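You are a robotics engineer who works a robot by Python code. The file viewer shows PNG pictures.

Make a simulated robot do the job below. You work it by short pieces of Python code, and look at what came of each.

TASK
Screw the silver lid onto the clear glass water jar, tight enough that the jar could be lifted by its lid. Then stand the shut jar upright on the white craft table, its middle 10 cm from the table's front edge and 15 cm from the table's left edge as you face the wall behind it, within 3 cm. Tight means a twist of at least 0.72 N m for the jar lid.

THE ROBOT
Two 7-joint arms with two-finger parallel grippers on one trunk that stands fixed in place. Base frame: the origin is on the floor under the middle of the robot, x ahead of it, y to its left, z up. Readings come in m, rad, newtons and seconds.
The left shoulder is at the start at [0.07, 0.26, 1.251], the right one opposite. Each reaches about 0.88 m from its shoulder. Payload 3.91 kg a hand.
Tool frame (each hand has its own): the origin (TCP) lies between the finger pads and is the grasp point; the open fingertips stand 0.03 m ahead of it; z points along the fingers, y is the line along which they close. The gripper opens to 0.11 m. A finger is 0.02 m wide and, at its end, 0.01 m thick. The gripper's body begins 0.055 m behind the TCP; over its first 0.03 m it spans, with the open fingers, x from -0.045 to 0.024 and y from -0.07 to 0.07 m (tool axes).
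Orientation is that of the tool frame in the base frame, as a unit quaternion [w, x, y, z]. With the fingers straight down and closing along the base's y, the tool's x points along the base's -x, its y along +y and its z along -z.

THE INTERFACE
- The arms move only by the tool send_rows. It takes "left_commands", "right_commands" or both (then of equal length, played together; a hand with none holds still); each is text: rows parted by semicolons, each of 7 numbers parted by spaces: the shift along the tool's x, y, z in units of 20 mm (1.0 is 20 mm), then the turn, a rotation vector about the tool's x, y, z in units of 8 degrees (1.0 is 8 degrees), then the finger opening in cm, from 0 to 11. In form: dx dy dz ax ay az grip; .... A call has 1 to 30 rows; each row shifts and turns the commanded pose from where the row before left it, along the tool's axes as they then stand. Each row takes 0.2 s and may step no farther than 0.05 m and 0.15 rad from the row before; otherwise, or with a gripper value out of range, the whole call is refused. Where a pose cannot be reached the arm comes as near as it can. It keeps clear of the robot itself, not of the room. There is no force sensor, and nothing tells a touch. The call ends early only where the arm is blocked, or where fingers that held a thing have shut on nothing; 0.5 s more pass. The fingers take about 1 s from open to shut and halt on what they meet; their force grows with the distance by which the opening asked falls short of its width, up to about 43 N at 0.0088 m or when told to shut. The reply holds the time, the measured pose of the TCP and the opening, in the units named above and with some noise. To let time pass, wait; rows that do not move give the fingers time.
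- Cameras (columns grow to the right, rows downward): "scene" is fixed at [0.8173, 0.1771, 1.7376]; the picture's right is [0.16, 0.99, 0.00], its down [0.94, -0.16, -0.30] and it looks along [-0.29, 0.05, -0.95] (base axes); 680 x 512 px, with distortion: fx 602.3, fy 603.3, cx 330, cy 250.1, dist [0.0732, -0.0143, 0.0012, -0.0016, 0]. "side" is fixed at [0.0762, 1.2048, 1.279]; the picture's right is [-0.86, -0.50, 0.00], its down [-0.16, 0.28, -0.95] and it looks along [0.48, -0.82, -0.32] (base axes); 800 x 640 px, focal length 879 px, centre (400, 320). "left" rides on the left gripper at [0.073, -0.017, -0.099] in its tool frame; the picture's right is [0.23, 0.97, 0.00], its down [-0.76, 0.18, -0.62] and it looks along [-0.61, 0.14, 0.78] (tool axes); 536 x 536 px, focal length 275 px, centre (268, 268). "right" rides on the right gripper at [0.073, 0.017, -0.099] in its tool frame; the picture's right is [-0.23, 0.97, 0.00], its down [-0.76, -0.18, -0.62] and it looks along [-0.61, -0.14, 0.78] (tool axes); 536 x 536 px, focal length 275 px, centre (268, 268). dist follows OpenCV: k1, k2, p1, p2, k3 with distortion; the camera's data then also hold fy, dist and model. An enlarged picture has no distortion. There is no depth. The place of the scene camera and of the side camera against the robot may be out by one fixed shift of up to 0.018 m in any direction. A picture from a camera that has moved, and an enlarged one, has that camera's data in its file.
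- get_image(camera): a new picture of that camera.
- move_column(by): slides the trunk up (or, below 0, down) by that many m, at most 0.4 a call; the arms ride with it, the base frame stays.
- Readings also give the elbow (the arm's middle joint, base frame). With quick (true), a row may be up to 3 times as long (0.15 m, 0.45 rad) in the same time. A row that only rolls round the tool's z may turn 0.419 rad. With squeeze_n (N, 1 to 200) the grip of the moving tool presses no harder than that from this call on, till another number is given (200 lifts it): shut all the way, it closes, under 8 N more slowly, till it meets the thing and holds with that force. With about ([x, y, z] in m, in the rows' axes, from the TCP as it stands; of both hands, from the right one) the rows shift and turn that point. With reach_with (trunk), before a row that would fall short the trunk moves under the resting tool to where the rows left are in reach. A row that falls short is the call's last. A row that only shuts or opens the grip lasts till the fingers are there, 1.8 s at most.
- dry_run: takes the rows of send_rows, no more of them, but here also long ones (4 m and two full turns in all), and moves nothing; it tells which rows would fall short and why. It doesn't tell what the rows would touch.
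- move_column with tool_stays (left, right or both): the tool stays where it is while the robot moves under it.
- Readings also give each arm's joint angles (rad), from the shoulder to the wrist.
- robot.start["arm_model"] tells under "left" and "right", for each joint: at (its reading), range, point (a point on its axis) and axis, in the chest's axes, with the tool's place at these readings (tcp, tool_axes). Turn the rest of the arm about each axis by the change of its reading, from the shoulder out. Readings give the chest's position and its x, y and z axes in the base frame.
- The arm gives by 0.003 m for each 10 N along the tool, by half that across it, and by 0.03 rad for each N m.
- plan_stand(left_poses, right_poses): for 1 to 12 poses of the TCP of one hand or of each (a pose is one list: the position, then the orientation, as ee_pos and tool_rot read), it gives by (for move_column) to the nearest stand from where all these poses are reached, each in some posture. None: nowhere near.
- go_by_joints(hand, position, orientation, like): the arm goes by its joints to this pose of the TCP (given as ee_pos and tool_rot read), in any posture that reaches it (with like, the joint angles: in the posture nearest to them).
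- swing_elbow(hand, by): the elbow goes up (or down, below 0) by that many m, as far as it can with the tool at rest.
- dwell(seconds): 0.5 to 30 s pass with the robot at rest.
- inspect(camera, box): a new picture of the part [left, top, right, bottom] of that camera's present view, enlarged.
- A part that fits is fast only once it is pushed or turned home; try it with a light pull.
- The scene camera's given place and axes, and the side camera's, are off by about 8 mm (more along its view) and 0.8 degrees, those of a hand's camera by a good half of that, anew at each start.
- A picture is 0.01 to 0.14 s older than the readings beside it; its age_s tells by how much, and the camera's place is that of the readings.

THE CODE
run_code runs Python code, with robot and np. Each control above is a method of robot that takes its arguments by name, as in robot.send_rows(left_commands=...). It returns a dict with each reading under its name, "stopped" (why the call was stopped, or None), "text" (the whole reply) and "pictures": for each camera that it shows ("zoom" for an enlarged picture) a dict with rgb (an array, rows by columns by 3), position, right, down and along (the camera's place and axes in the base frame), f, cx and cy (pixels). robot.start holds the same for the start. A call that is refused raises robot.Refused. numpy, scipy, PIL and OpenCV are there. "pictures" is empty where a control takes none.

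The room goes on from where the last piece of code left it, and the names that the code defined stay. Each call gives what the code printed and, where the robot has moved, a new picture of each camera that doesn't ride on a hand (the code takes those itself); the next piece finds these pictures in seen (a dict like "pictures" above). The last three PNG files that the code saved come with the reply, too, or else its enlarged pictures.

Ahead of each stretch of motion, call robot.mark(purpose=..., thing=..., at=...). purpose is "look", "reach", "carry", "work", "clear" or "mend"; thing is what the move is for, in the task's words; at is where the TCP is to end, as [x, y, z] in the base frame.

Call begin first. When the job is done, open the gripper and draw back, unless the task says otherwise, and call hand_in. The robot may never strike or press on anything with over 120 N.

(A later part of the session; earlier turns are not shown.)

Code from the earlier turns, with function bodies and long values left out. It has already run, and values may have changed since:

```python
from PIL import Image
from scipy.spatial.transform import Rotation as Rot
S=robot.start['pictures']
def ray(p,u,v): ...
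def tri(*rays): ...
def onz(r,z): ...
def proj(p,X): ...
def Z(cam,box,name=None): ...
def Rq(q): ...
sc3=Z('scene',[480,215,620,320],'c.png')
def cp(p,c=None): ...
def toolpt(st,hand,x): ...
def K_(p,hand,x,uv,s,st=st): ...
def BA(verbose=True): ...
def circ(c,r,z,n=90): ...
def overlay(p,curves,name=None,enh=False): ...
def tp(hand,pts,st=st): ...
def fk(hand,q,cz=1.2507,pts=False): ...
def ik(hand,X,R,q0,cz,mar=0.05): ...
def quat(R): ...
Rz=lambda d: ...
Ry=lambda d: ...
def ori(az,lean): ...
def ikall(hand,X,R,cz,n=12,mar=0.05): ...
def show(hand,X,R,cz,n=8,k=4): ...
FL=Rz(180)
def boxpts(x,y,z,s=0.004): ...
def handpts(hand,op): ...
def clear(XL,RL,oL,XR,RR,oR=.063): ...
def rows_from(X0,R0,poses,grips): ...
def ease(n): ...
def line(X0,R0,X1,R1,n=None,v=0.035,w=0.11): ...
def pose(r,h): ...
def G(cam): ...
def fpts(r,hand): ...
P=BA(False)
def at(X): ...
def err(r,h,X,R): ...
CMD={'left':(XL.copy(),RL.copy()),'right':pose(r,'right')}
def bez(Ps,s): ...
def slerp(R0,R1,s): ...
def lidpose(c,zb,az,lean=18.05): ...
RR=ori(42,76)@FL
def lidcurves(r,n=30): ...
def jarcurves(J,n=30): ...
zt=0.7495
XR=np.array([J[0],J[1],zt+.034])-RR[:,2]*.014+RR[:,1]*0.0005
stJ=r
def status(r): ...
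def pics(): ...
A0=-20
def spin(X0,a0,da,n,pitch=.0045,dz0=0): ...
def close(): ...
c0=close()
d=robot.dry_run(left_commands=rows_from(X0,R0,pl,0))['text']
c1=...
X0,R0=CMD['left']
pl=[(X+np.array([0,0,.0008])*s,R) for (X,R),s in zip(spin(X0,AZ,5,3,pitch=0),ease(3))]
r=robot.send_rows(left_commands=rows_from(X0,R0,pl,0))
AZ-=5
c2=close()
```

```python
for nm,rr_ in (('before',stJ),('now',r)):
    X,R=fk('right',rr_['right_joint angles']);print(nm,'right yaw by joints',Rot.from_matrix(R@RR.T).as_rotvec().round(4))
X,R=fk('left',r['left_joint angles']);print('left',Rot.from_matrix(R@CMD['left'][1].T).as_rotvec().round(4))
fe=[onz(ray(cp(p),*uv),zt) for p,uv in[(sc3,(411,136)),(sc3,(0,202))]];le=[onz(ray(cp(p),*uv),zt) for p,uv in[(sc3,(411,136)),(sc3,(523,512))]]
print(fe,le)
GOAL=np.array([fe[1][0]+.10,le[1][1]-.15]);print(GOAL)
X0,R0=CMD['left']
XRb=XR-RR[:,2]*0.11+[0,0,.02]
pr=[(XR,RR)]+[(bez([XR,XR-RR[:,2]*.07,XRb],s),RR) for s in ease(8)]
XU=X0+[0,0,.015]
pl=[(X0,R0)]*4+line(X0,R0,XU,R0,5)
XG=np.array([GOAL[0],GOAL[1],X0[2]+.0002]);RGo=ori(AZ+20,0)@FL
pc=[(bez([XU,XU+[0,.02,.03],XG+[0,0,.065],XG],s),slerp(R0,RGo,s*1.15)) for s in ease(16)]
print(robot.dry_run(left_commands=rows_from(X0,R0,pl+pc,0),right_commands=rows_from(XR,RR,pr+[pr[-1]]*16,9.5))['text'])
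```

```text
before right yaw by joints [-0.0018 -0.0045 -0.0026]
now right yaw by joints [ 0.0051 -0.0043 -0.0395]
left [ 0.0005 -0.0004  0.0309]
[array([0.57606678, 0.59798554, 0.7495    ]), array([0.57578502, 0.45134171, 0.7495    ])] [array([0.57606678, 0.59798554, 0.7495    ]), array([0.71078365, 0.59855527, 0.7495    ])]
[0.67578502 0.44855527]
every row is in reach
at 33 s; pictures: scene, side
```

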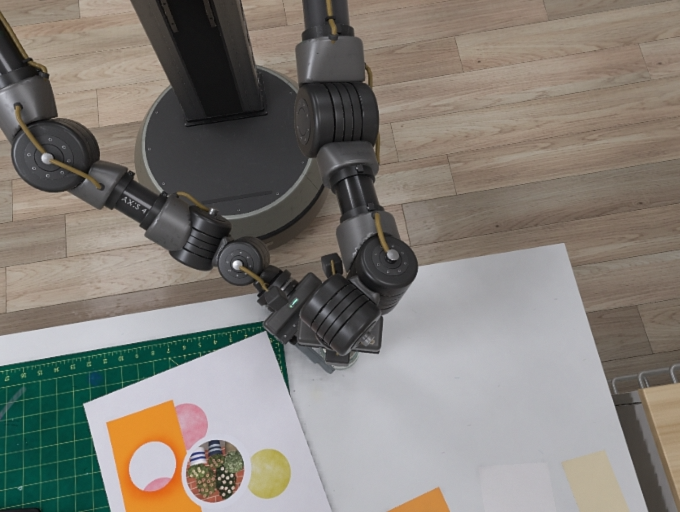

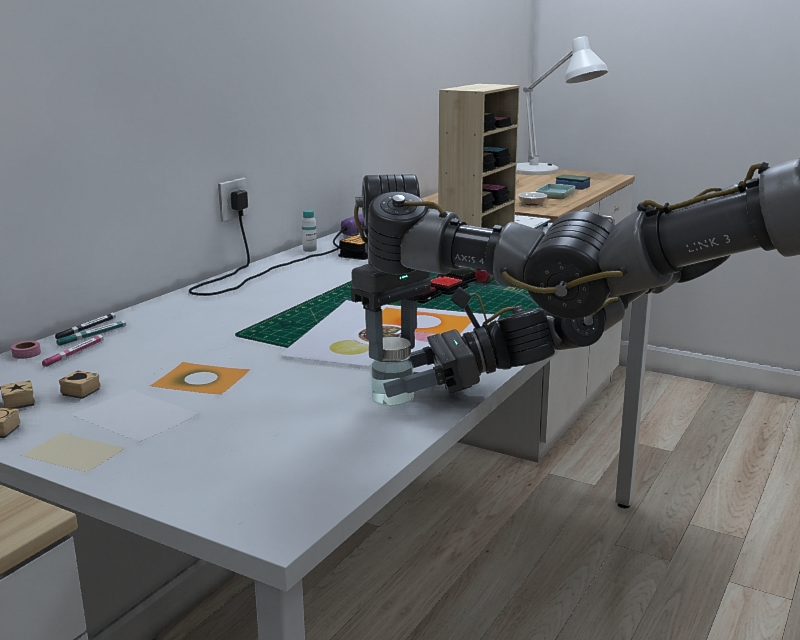

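```python
print([clear(a,A,.053,b,B,.095)[0].item() for (a,A),(b,B) in zip(pl,pr)])
robot.mark(purpose='clear',thing='clear glass water jar',at=at(XRb))
r=robot.send_rows(right_commands=rows_from(XR,RR,pr,9.5));print(r['stopped'])
CMD['right']=pr[-1];status(r);stand=pose(r,'left')
robot.mark(purpose='carry',thing='shut jar',at=at(XG))
r=robot.send_rows(left_commands=rows_from(X0,R0,line(X0,R0,XU,R0,3),0));print(r['text'])
CMD['left']=(XU,R0);status(r)
Z('side',[330,310,460,420],'a.png');Z('right',[130,0,400,270],'b.png');
```

```text
[0.0238, 0.0266, 0.0268, 0.0265, 0.0287, 0.0382, 0.0488, 0.0573, 0.063]
None
L ('pos err mm', array([ 0.3, -1.2,  1.6]), 'rot err rad', array([ 0.    ,  0.    , -0.0043]))
R ('pos err mm', array([-0.9, -1.5,  0.2]), 'rot err rad', array([ 0.0008, -0.0026,  0.0011]))
lid bottom [0.6964 0.1881 0.8199] up [-0.2958  0.0953  0.9505]
t: 36.6
left_ee_pos: [0.6927, 0.1902, 0.8655]
left_tool_rot: [-0.001, 0.149, 0.989, -0.001]
left_opening: 0.0527
left_joint angles: [1.103, -0.11, 0.344, 0.698, -1.077, -1.974, 0.675]
left_elbow: [0.4191, 0.2307, 1.0136]
right_ee_pos: [0.6064, 0.1113, 0.834]
right_tool_rot: [-0.222, 0.735, 0.283, 0.575]
right_opening: 0.0954
right_joint angles: [1.002, 0.19, -1.707, 1.511, 0.356, -0.586, -2.065]
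right_elbow: [0.3877, -0.3039, 0.9486]
left joints allow a turn about the tool's z of: [0.0, -4.363]
trunk travel left (down, up): [-0.666, 0.274]
chest position: [0.0018, 0.0002, 1.1558]
chest axes: [[1.0, 0.0, -0.0006], [0.0, 1.0, -0.0002], [0.0006, 0.0002, 1.0]]
L ('pos err mm', array([-0.3, -0.1, -0.6]), 'rot err rad', array([-0.0017,  0.0023, -0.0024]))
R ('pos err mm', array([2.3, 0.5, 0.5]), 'rot err rad', array([ 0.0017, -0.0006,  0.0027]))
lid bottom [0.6957 0.1892 0.8327] up [-0.2938  0.0963  0.951 ]
at 37 s; pictures: scene, side, a.png, b.png
```

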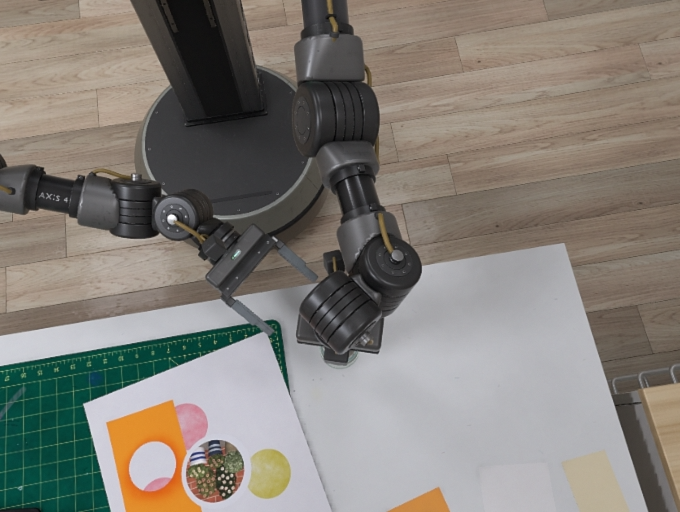

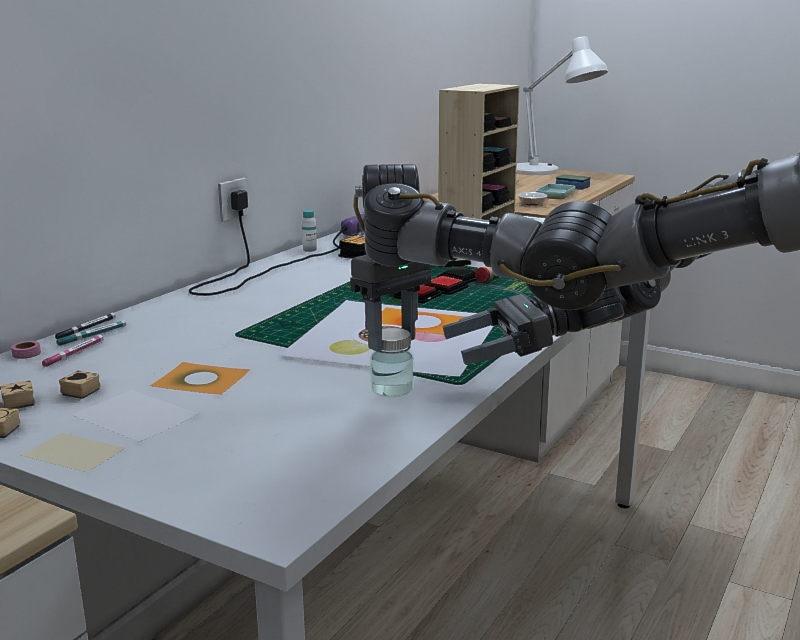

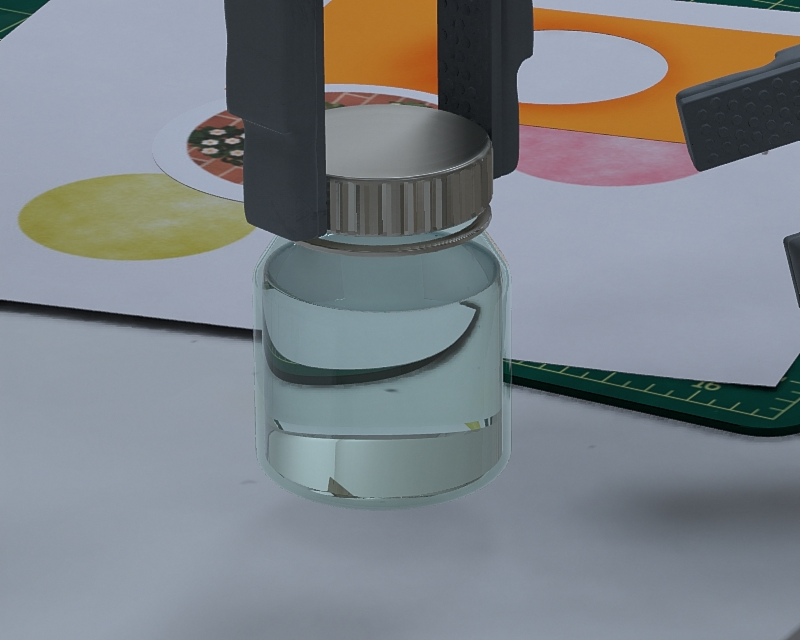

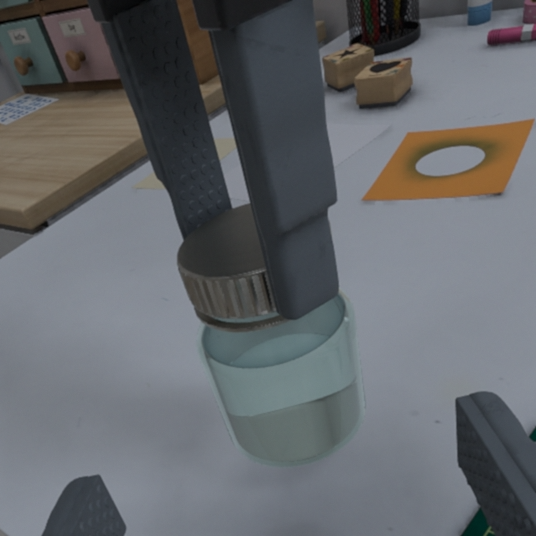

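```python
X0,R0=CMD['left']
XG=np.array([GOAL[0],GOAL[1],.8515]);RGo=ori(AZ+25,0)@FL
ss=np.arange(1,17)/16;ss=.25*ss+.75*ss*ss*(3-2*ss)
pc=[(bez([XU,XU+[0,.05,.015],XG+[0,0,.045],XG],s),slerp(R0,RGo,s*1.15)) for s in ss]
rl=rows_from(X0,R0,pc,0)
d=robot.dry_run(left_commands=rl)['text'];print(d)
if 'every row' in d:
    robot.mark(purpose='carry',thing='shut jar',at=at(XG))
    r=robot.send_rows(left_commands=rl);print(r['text'])
    CMD['left']=pc[-1];status(r)
    u,v=proj(cp(S['side']),[GOAL[0],GOAL[1],.80])[0]
    z=Z('side',[u-80,v-70,u+80,v+65]);overlay(z,[circ(GOAL,.0314,zt+.002,30)],'a.png')
```

```text
every row is in reach
t: 39.9
left_ee_pos: [0.6777, 0.4489, 0.853]
left_tool_rot: [-0.002, -0.068, 0.998, 0.0]
left_opening: 0.0527
left_joint angles: [1.206, 0.375, 0.222, 0.37, -1.166, -1.655, 0.874]
left_elbow: [0.4098, 0.4045, 1.0596]
right_ee_pos: [0.6062, 0.1114, 0.8341]
right_tool_rot: [-0.221, 0.735, 0.283, 0.576]
right_opening: 0.0954
right_joint angles: [1.002, 0.19, -1.707, 1.508, 0.358, -0.583, -2.065]
right_elbow: [0.3849, -0.2999, 0.9493]
left joints allow a turn about the tool's z of: [3.84, -4.189]
trunk travel left (down, up): [-0.666, 0.274]
chest position: [-0.0008, 0.0011, 1.1566]
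chest axes: [[1.0, 0.0, -0.0003], [0.0, 1.0, -0.0003], [0.0003, 0.0003, 1.0]]
L ('pos err mm', array([1.9, 0.3, 1.5]), 'rot err rad', array([-0.0003,  0.004 , -0.0036]))
R ('pos err mm', array([2.1, 0.6, 0.6]), 'rot err rad', array([ 0.0008, -0.0026,  0.0011]))
lid bottom [0.6808 0.4493 0.8202] up [-0.3045 -0.0386  0.9517]
at 40 s; pictures: scene, side, a.png
```

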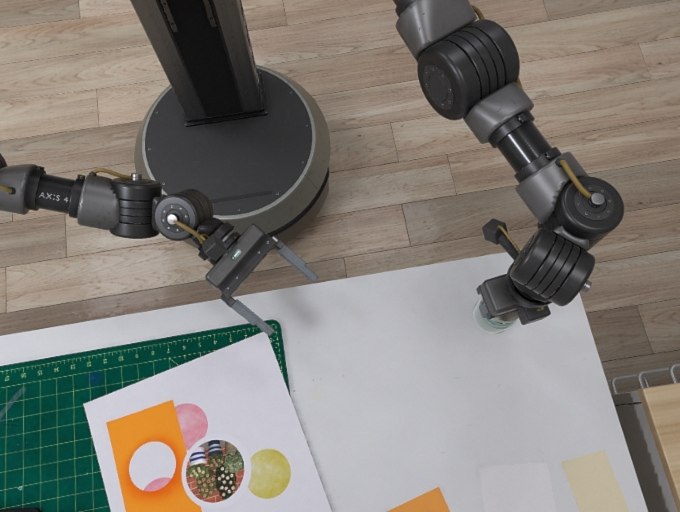

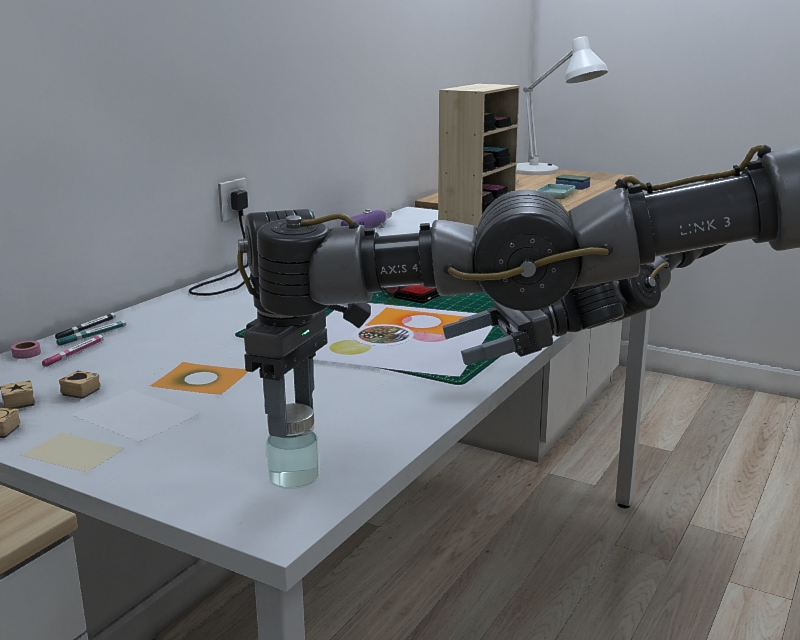

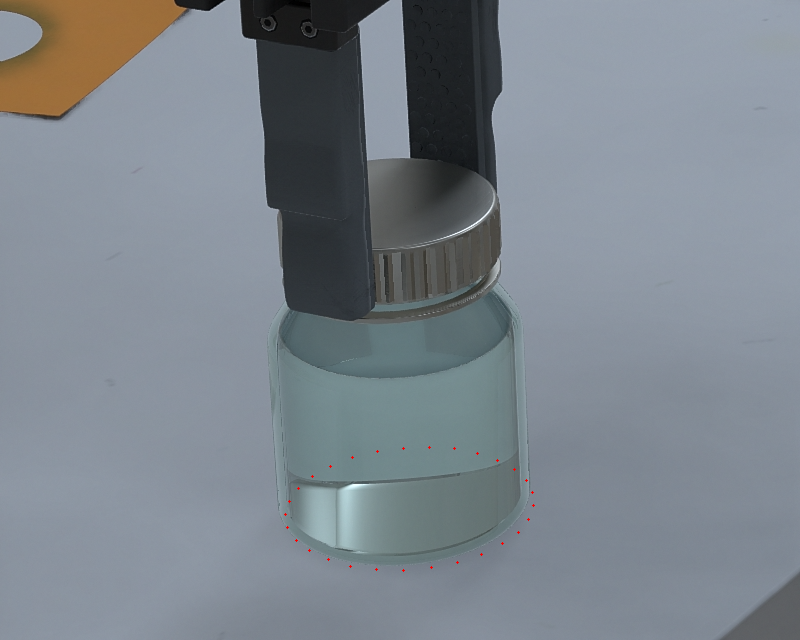

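```python
X0,R0=CMD['left']
XE=X0+[-.07,0,.10];RE=Ry(-20)@R0
pe=[(X0,R0)]+[(bez([X0,X0+[0,0,.07],XE],s),slerp(R0,RE,s)) for s in ease(8)]
rl=rows_from(X0,R0,pe,[8,8.5,9,9.5,10,10,10,10,10])
d=robot.dry_run(left_commands=rl)['text'];print(d)
if 'every row' in d:
    robot.mark(purpose='clear',thing='shut jar',at=at(XE))
    r=robot.send_rows(left_commands=rl);print(r['text'])
    CMD['left']=pe[-1]
    za=Z('side',[u-80,v-70,u+80,v+65]);overlay(za,[circ(GOAL,.0314,zt+.002,30),circ(GOAL,.027,.835,30)],'a.png')
    zb=Z('scene',[420,230,600,365]);overlay(zb,[circ(GOAL,.027,.835,30)],'b.png')
```

```text
left hand would fall short: row 4, 5, 6, 7, 8, 9 (row 4: joint 5, 6 at its end (1 is at the shoulder); short by 0.007 m and 0.017 rad; another posture of the arm reaches the last pose; with reach_with the robot looks for a place from which the rows are in reach)
at 40 s; pictures: scene, side
```

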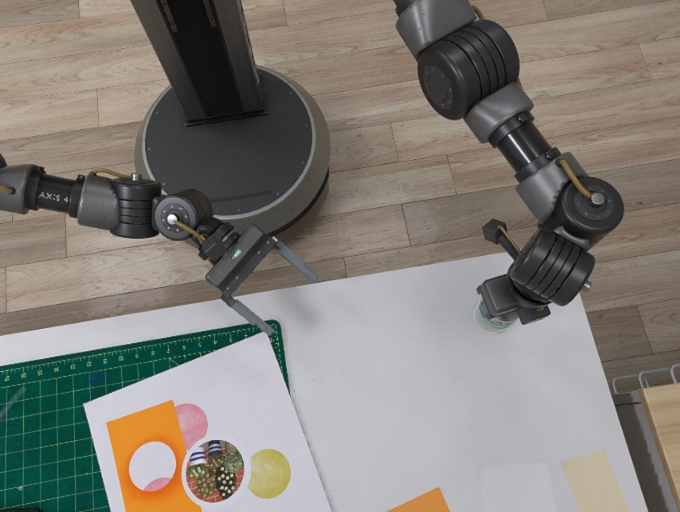

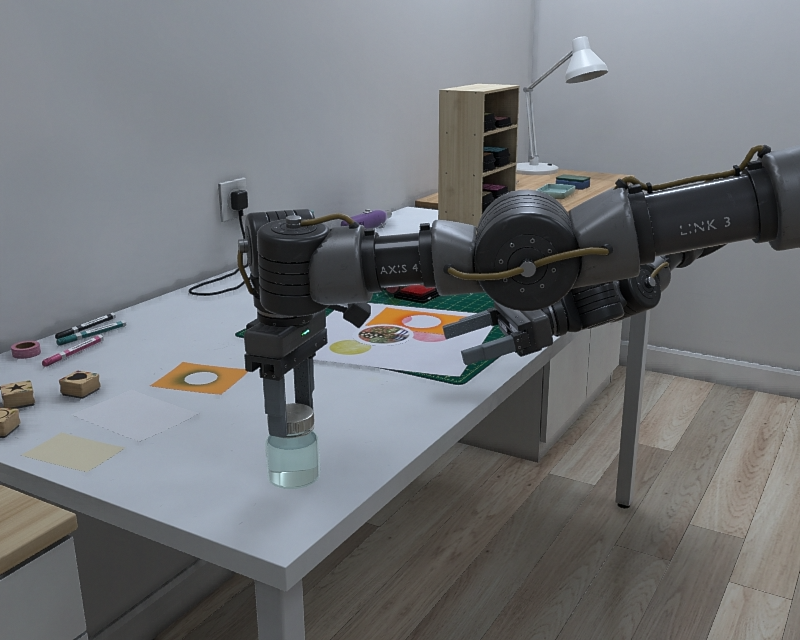

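```python
robot.mark(purpose='clear',thing='shut jar',at=at(X0+[0,0,.12]))
r=robot.send_rows(left_commands='0 0 0 0 0 0 9');print(r['left_opening'],r['stopped'])
if r['left_opening']>.08:
    r=robot.move_column(by=0.12);print(r['text'])
za=Z('side',[u-80,v-70,u+80,v+65]);overlay(za,[circ(GOAL,.0314,zt+.002,30),circ(GOAL,.027,.835,30)],'a.png')
zb=Z('scene',[420,230,600,365]);overlay(zb,[circ(GOAL,.027,.835,30)],'b.png')
p=G('left');overlay(p,[circ(GOAL,.027,.835,30),P['corner']],'c.png')
```

```text
0.0895 None
t: 42.8
left_ee_pos: [0.6768, 0.4485, 0.9689]
left_tool_rot: [-0.002, -0.068, 0.998, 0.0]
left_opening: 0.0895
left_joint angles: [1.203, 0.377, 0.222, 0.375, -1.166, -1.655, 0.873]
left_elbow: [0.4057, 0.4039, 1.1766]
right_ee_pos: [0.605, 0.1087, 0.9538]
right_tool_rot: [-0.222, 0.735, 0.284, 0.575]
right_opening: 0.0954
right_joint angles: [1.009, 0.19, -1.717, 1.51, 0.36, -0.586, -2.056]
right_elbow: [0.3869, -0.3009, 1.0718]
trunk travel left (down, up): [-0.786, 0.154]
chest position: [0.0009, 0.0002, 1.2743]
chest axes: [[1.0, 0.0, -0.0007], [0.0, 1.0, -0.0003], [0.0007, 0.0003, 1.0]]
at 43 s; pictures: scene, side, a.png, b.png, c.png
```

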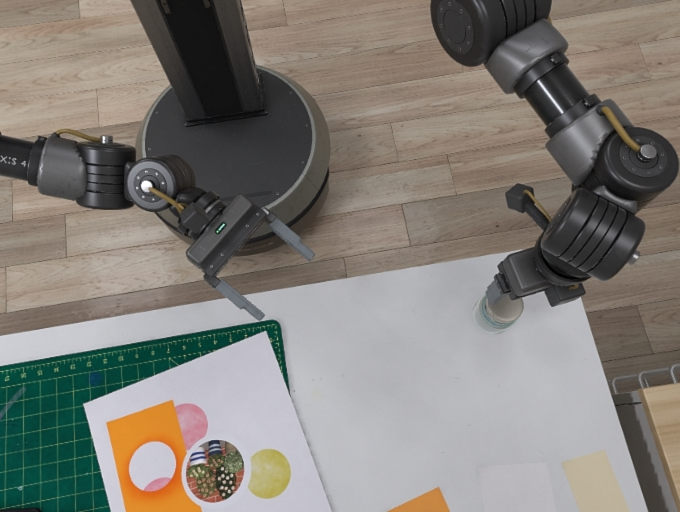

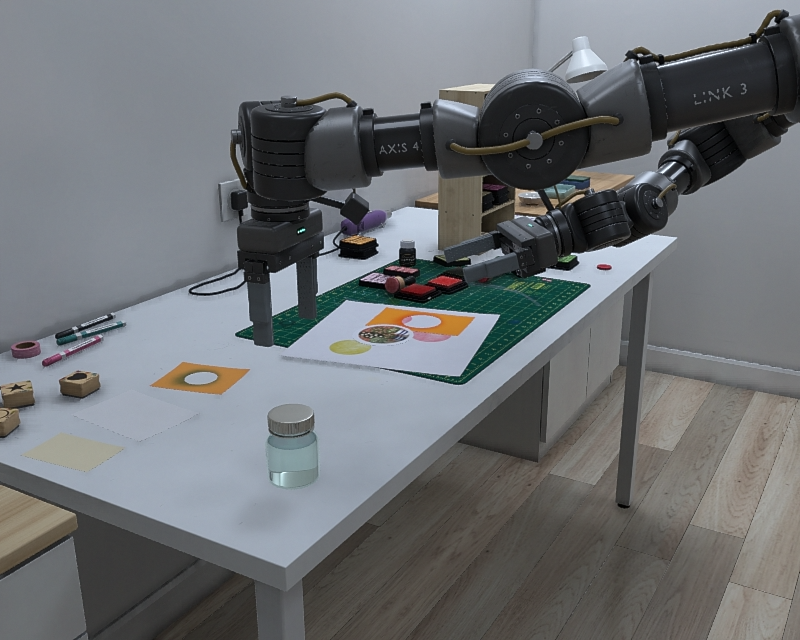

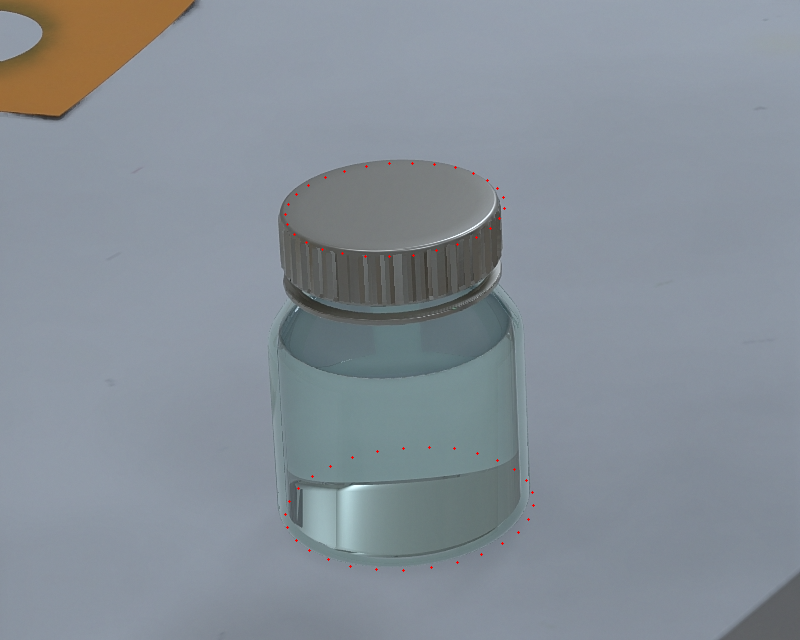

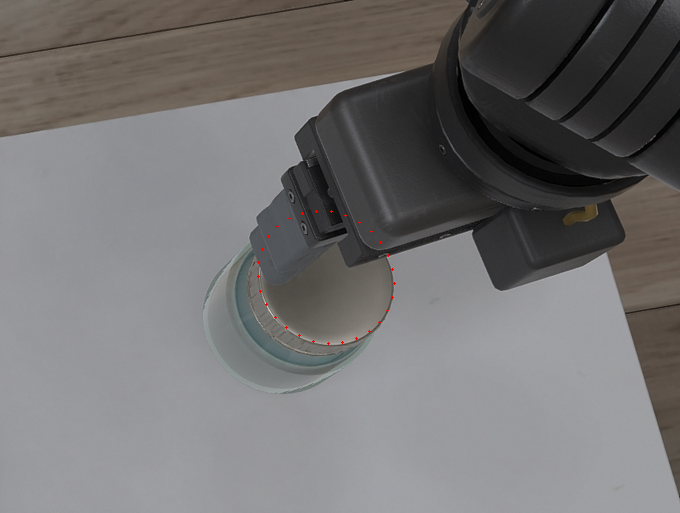

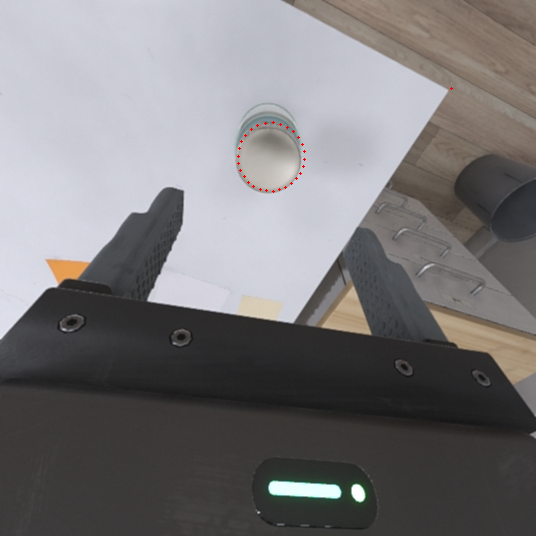

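Request:
hand_in()

```text
Handed in.
```

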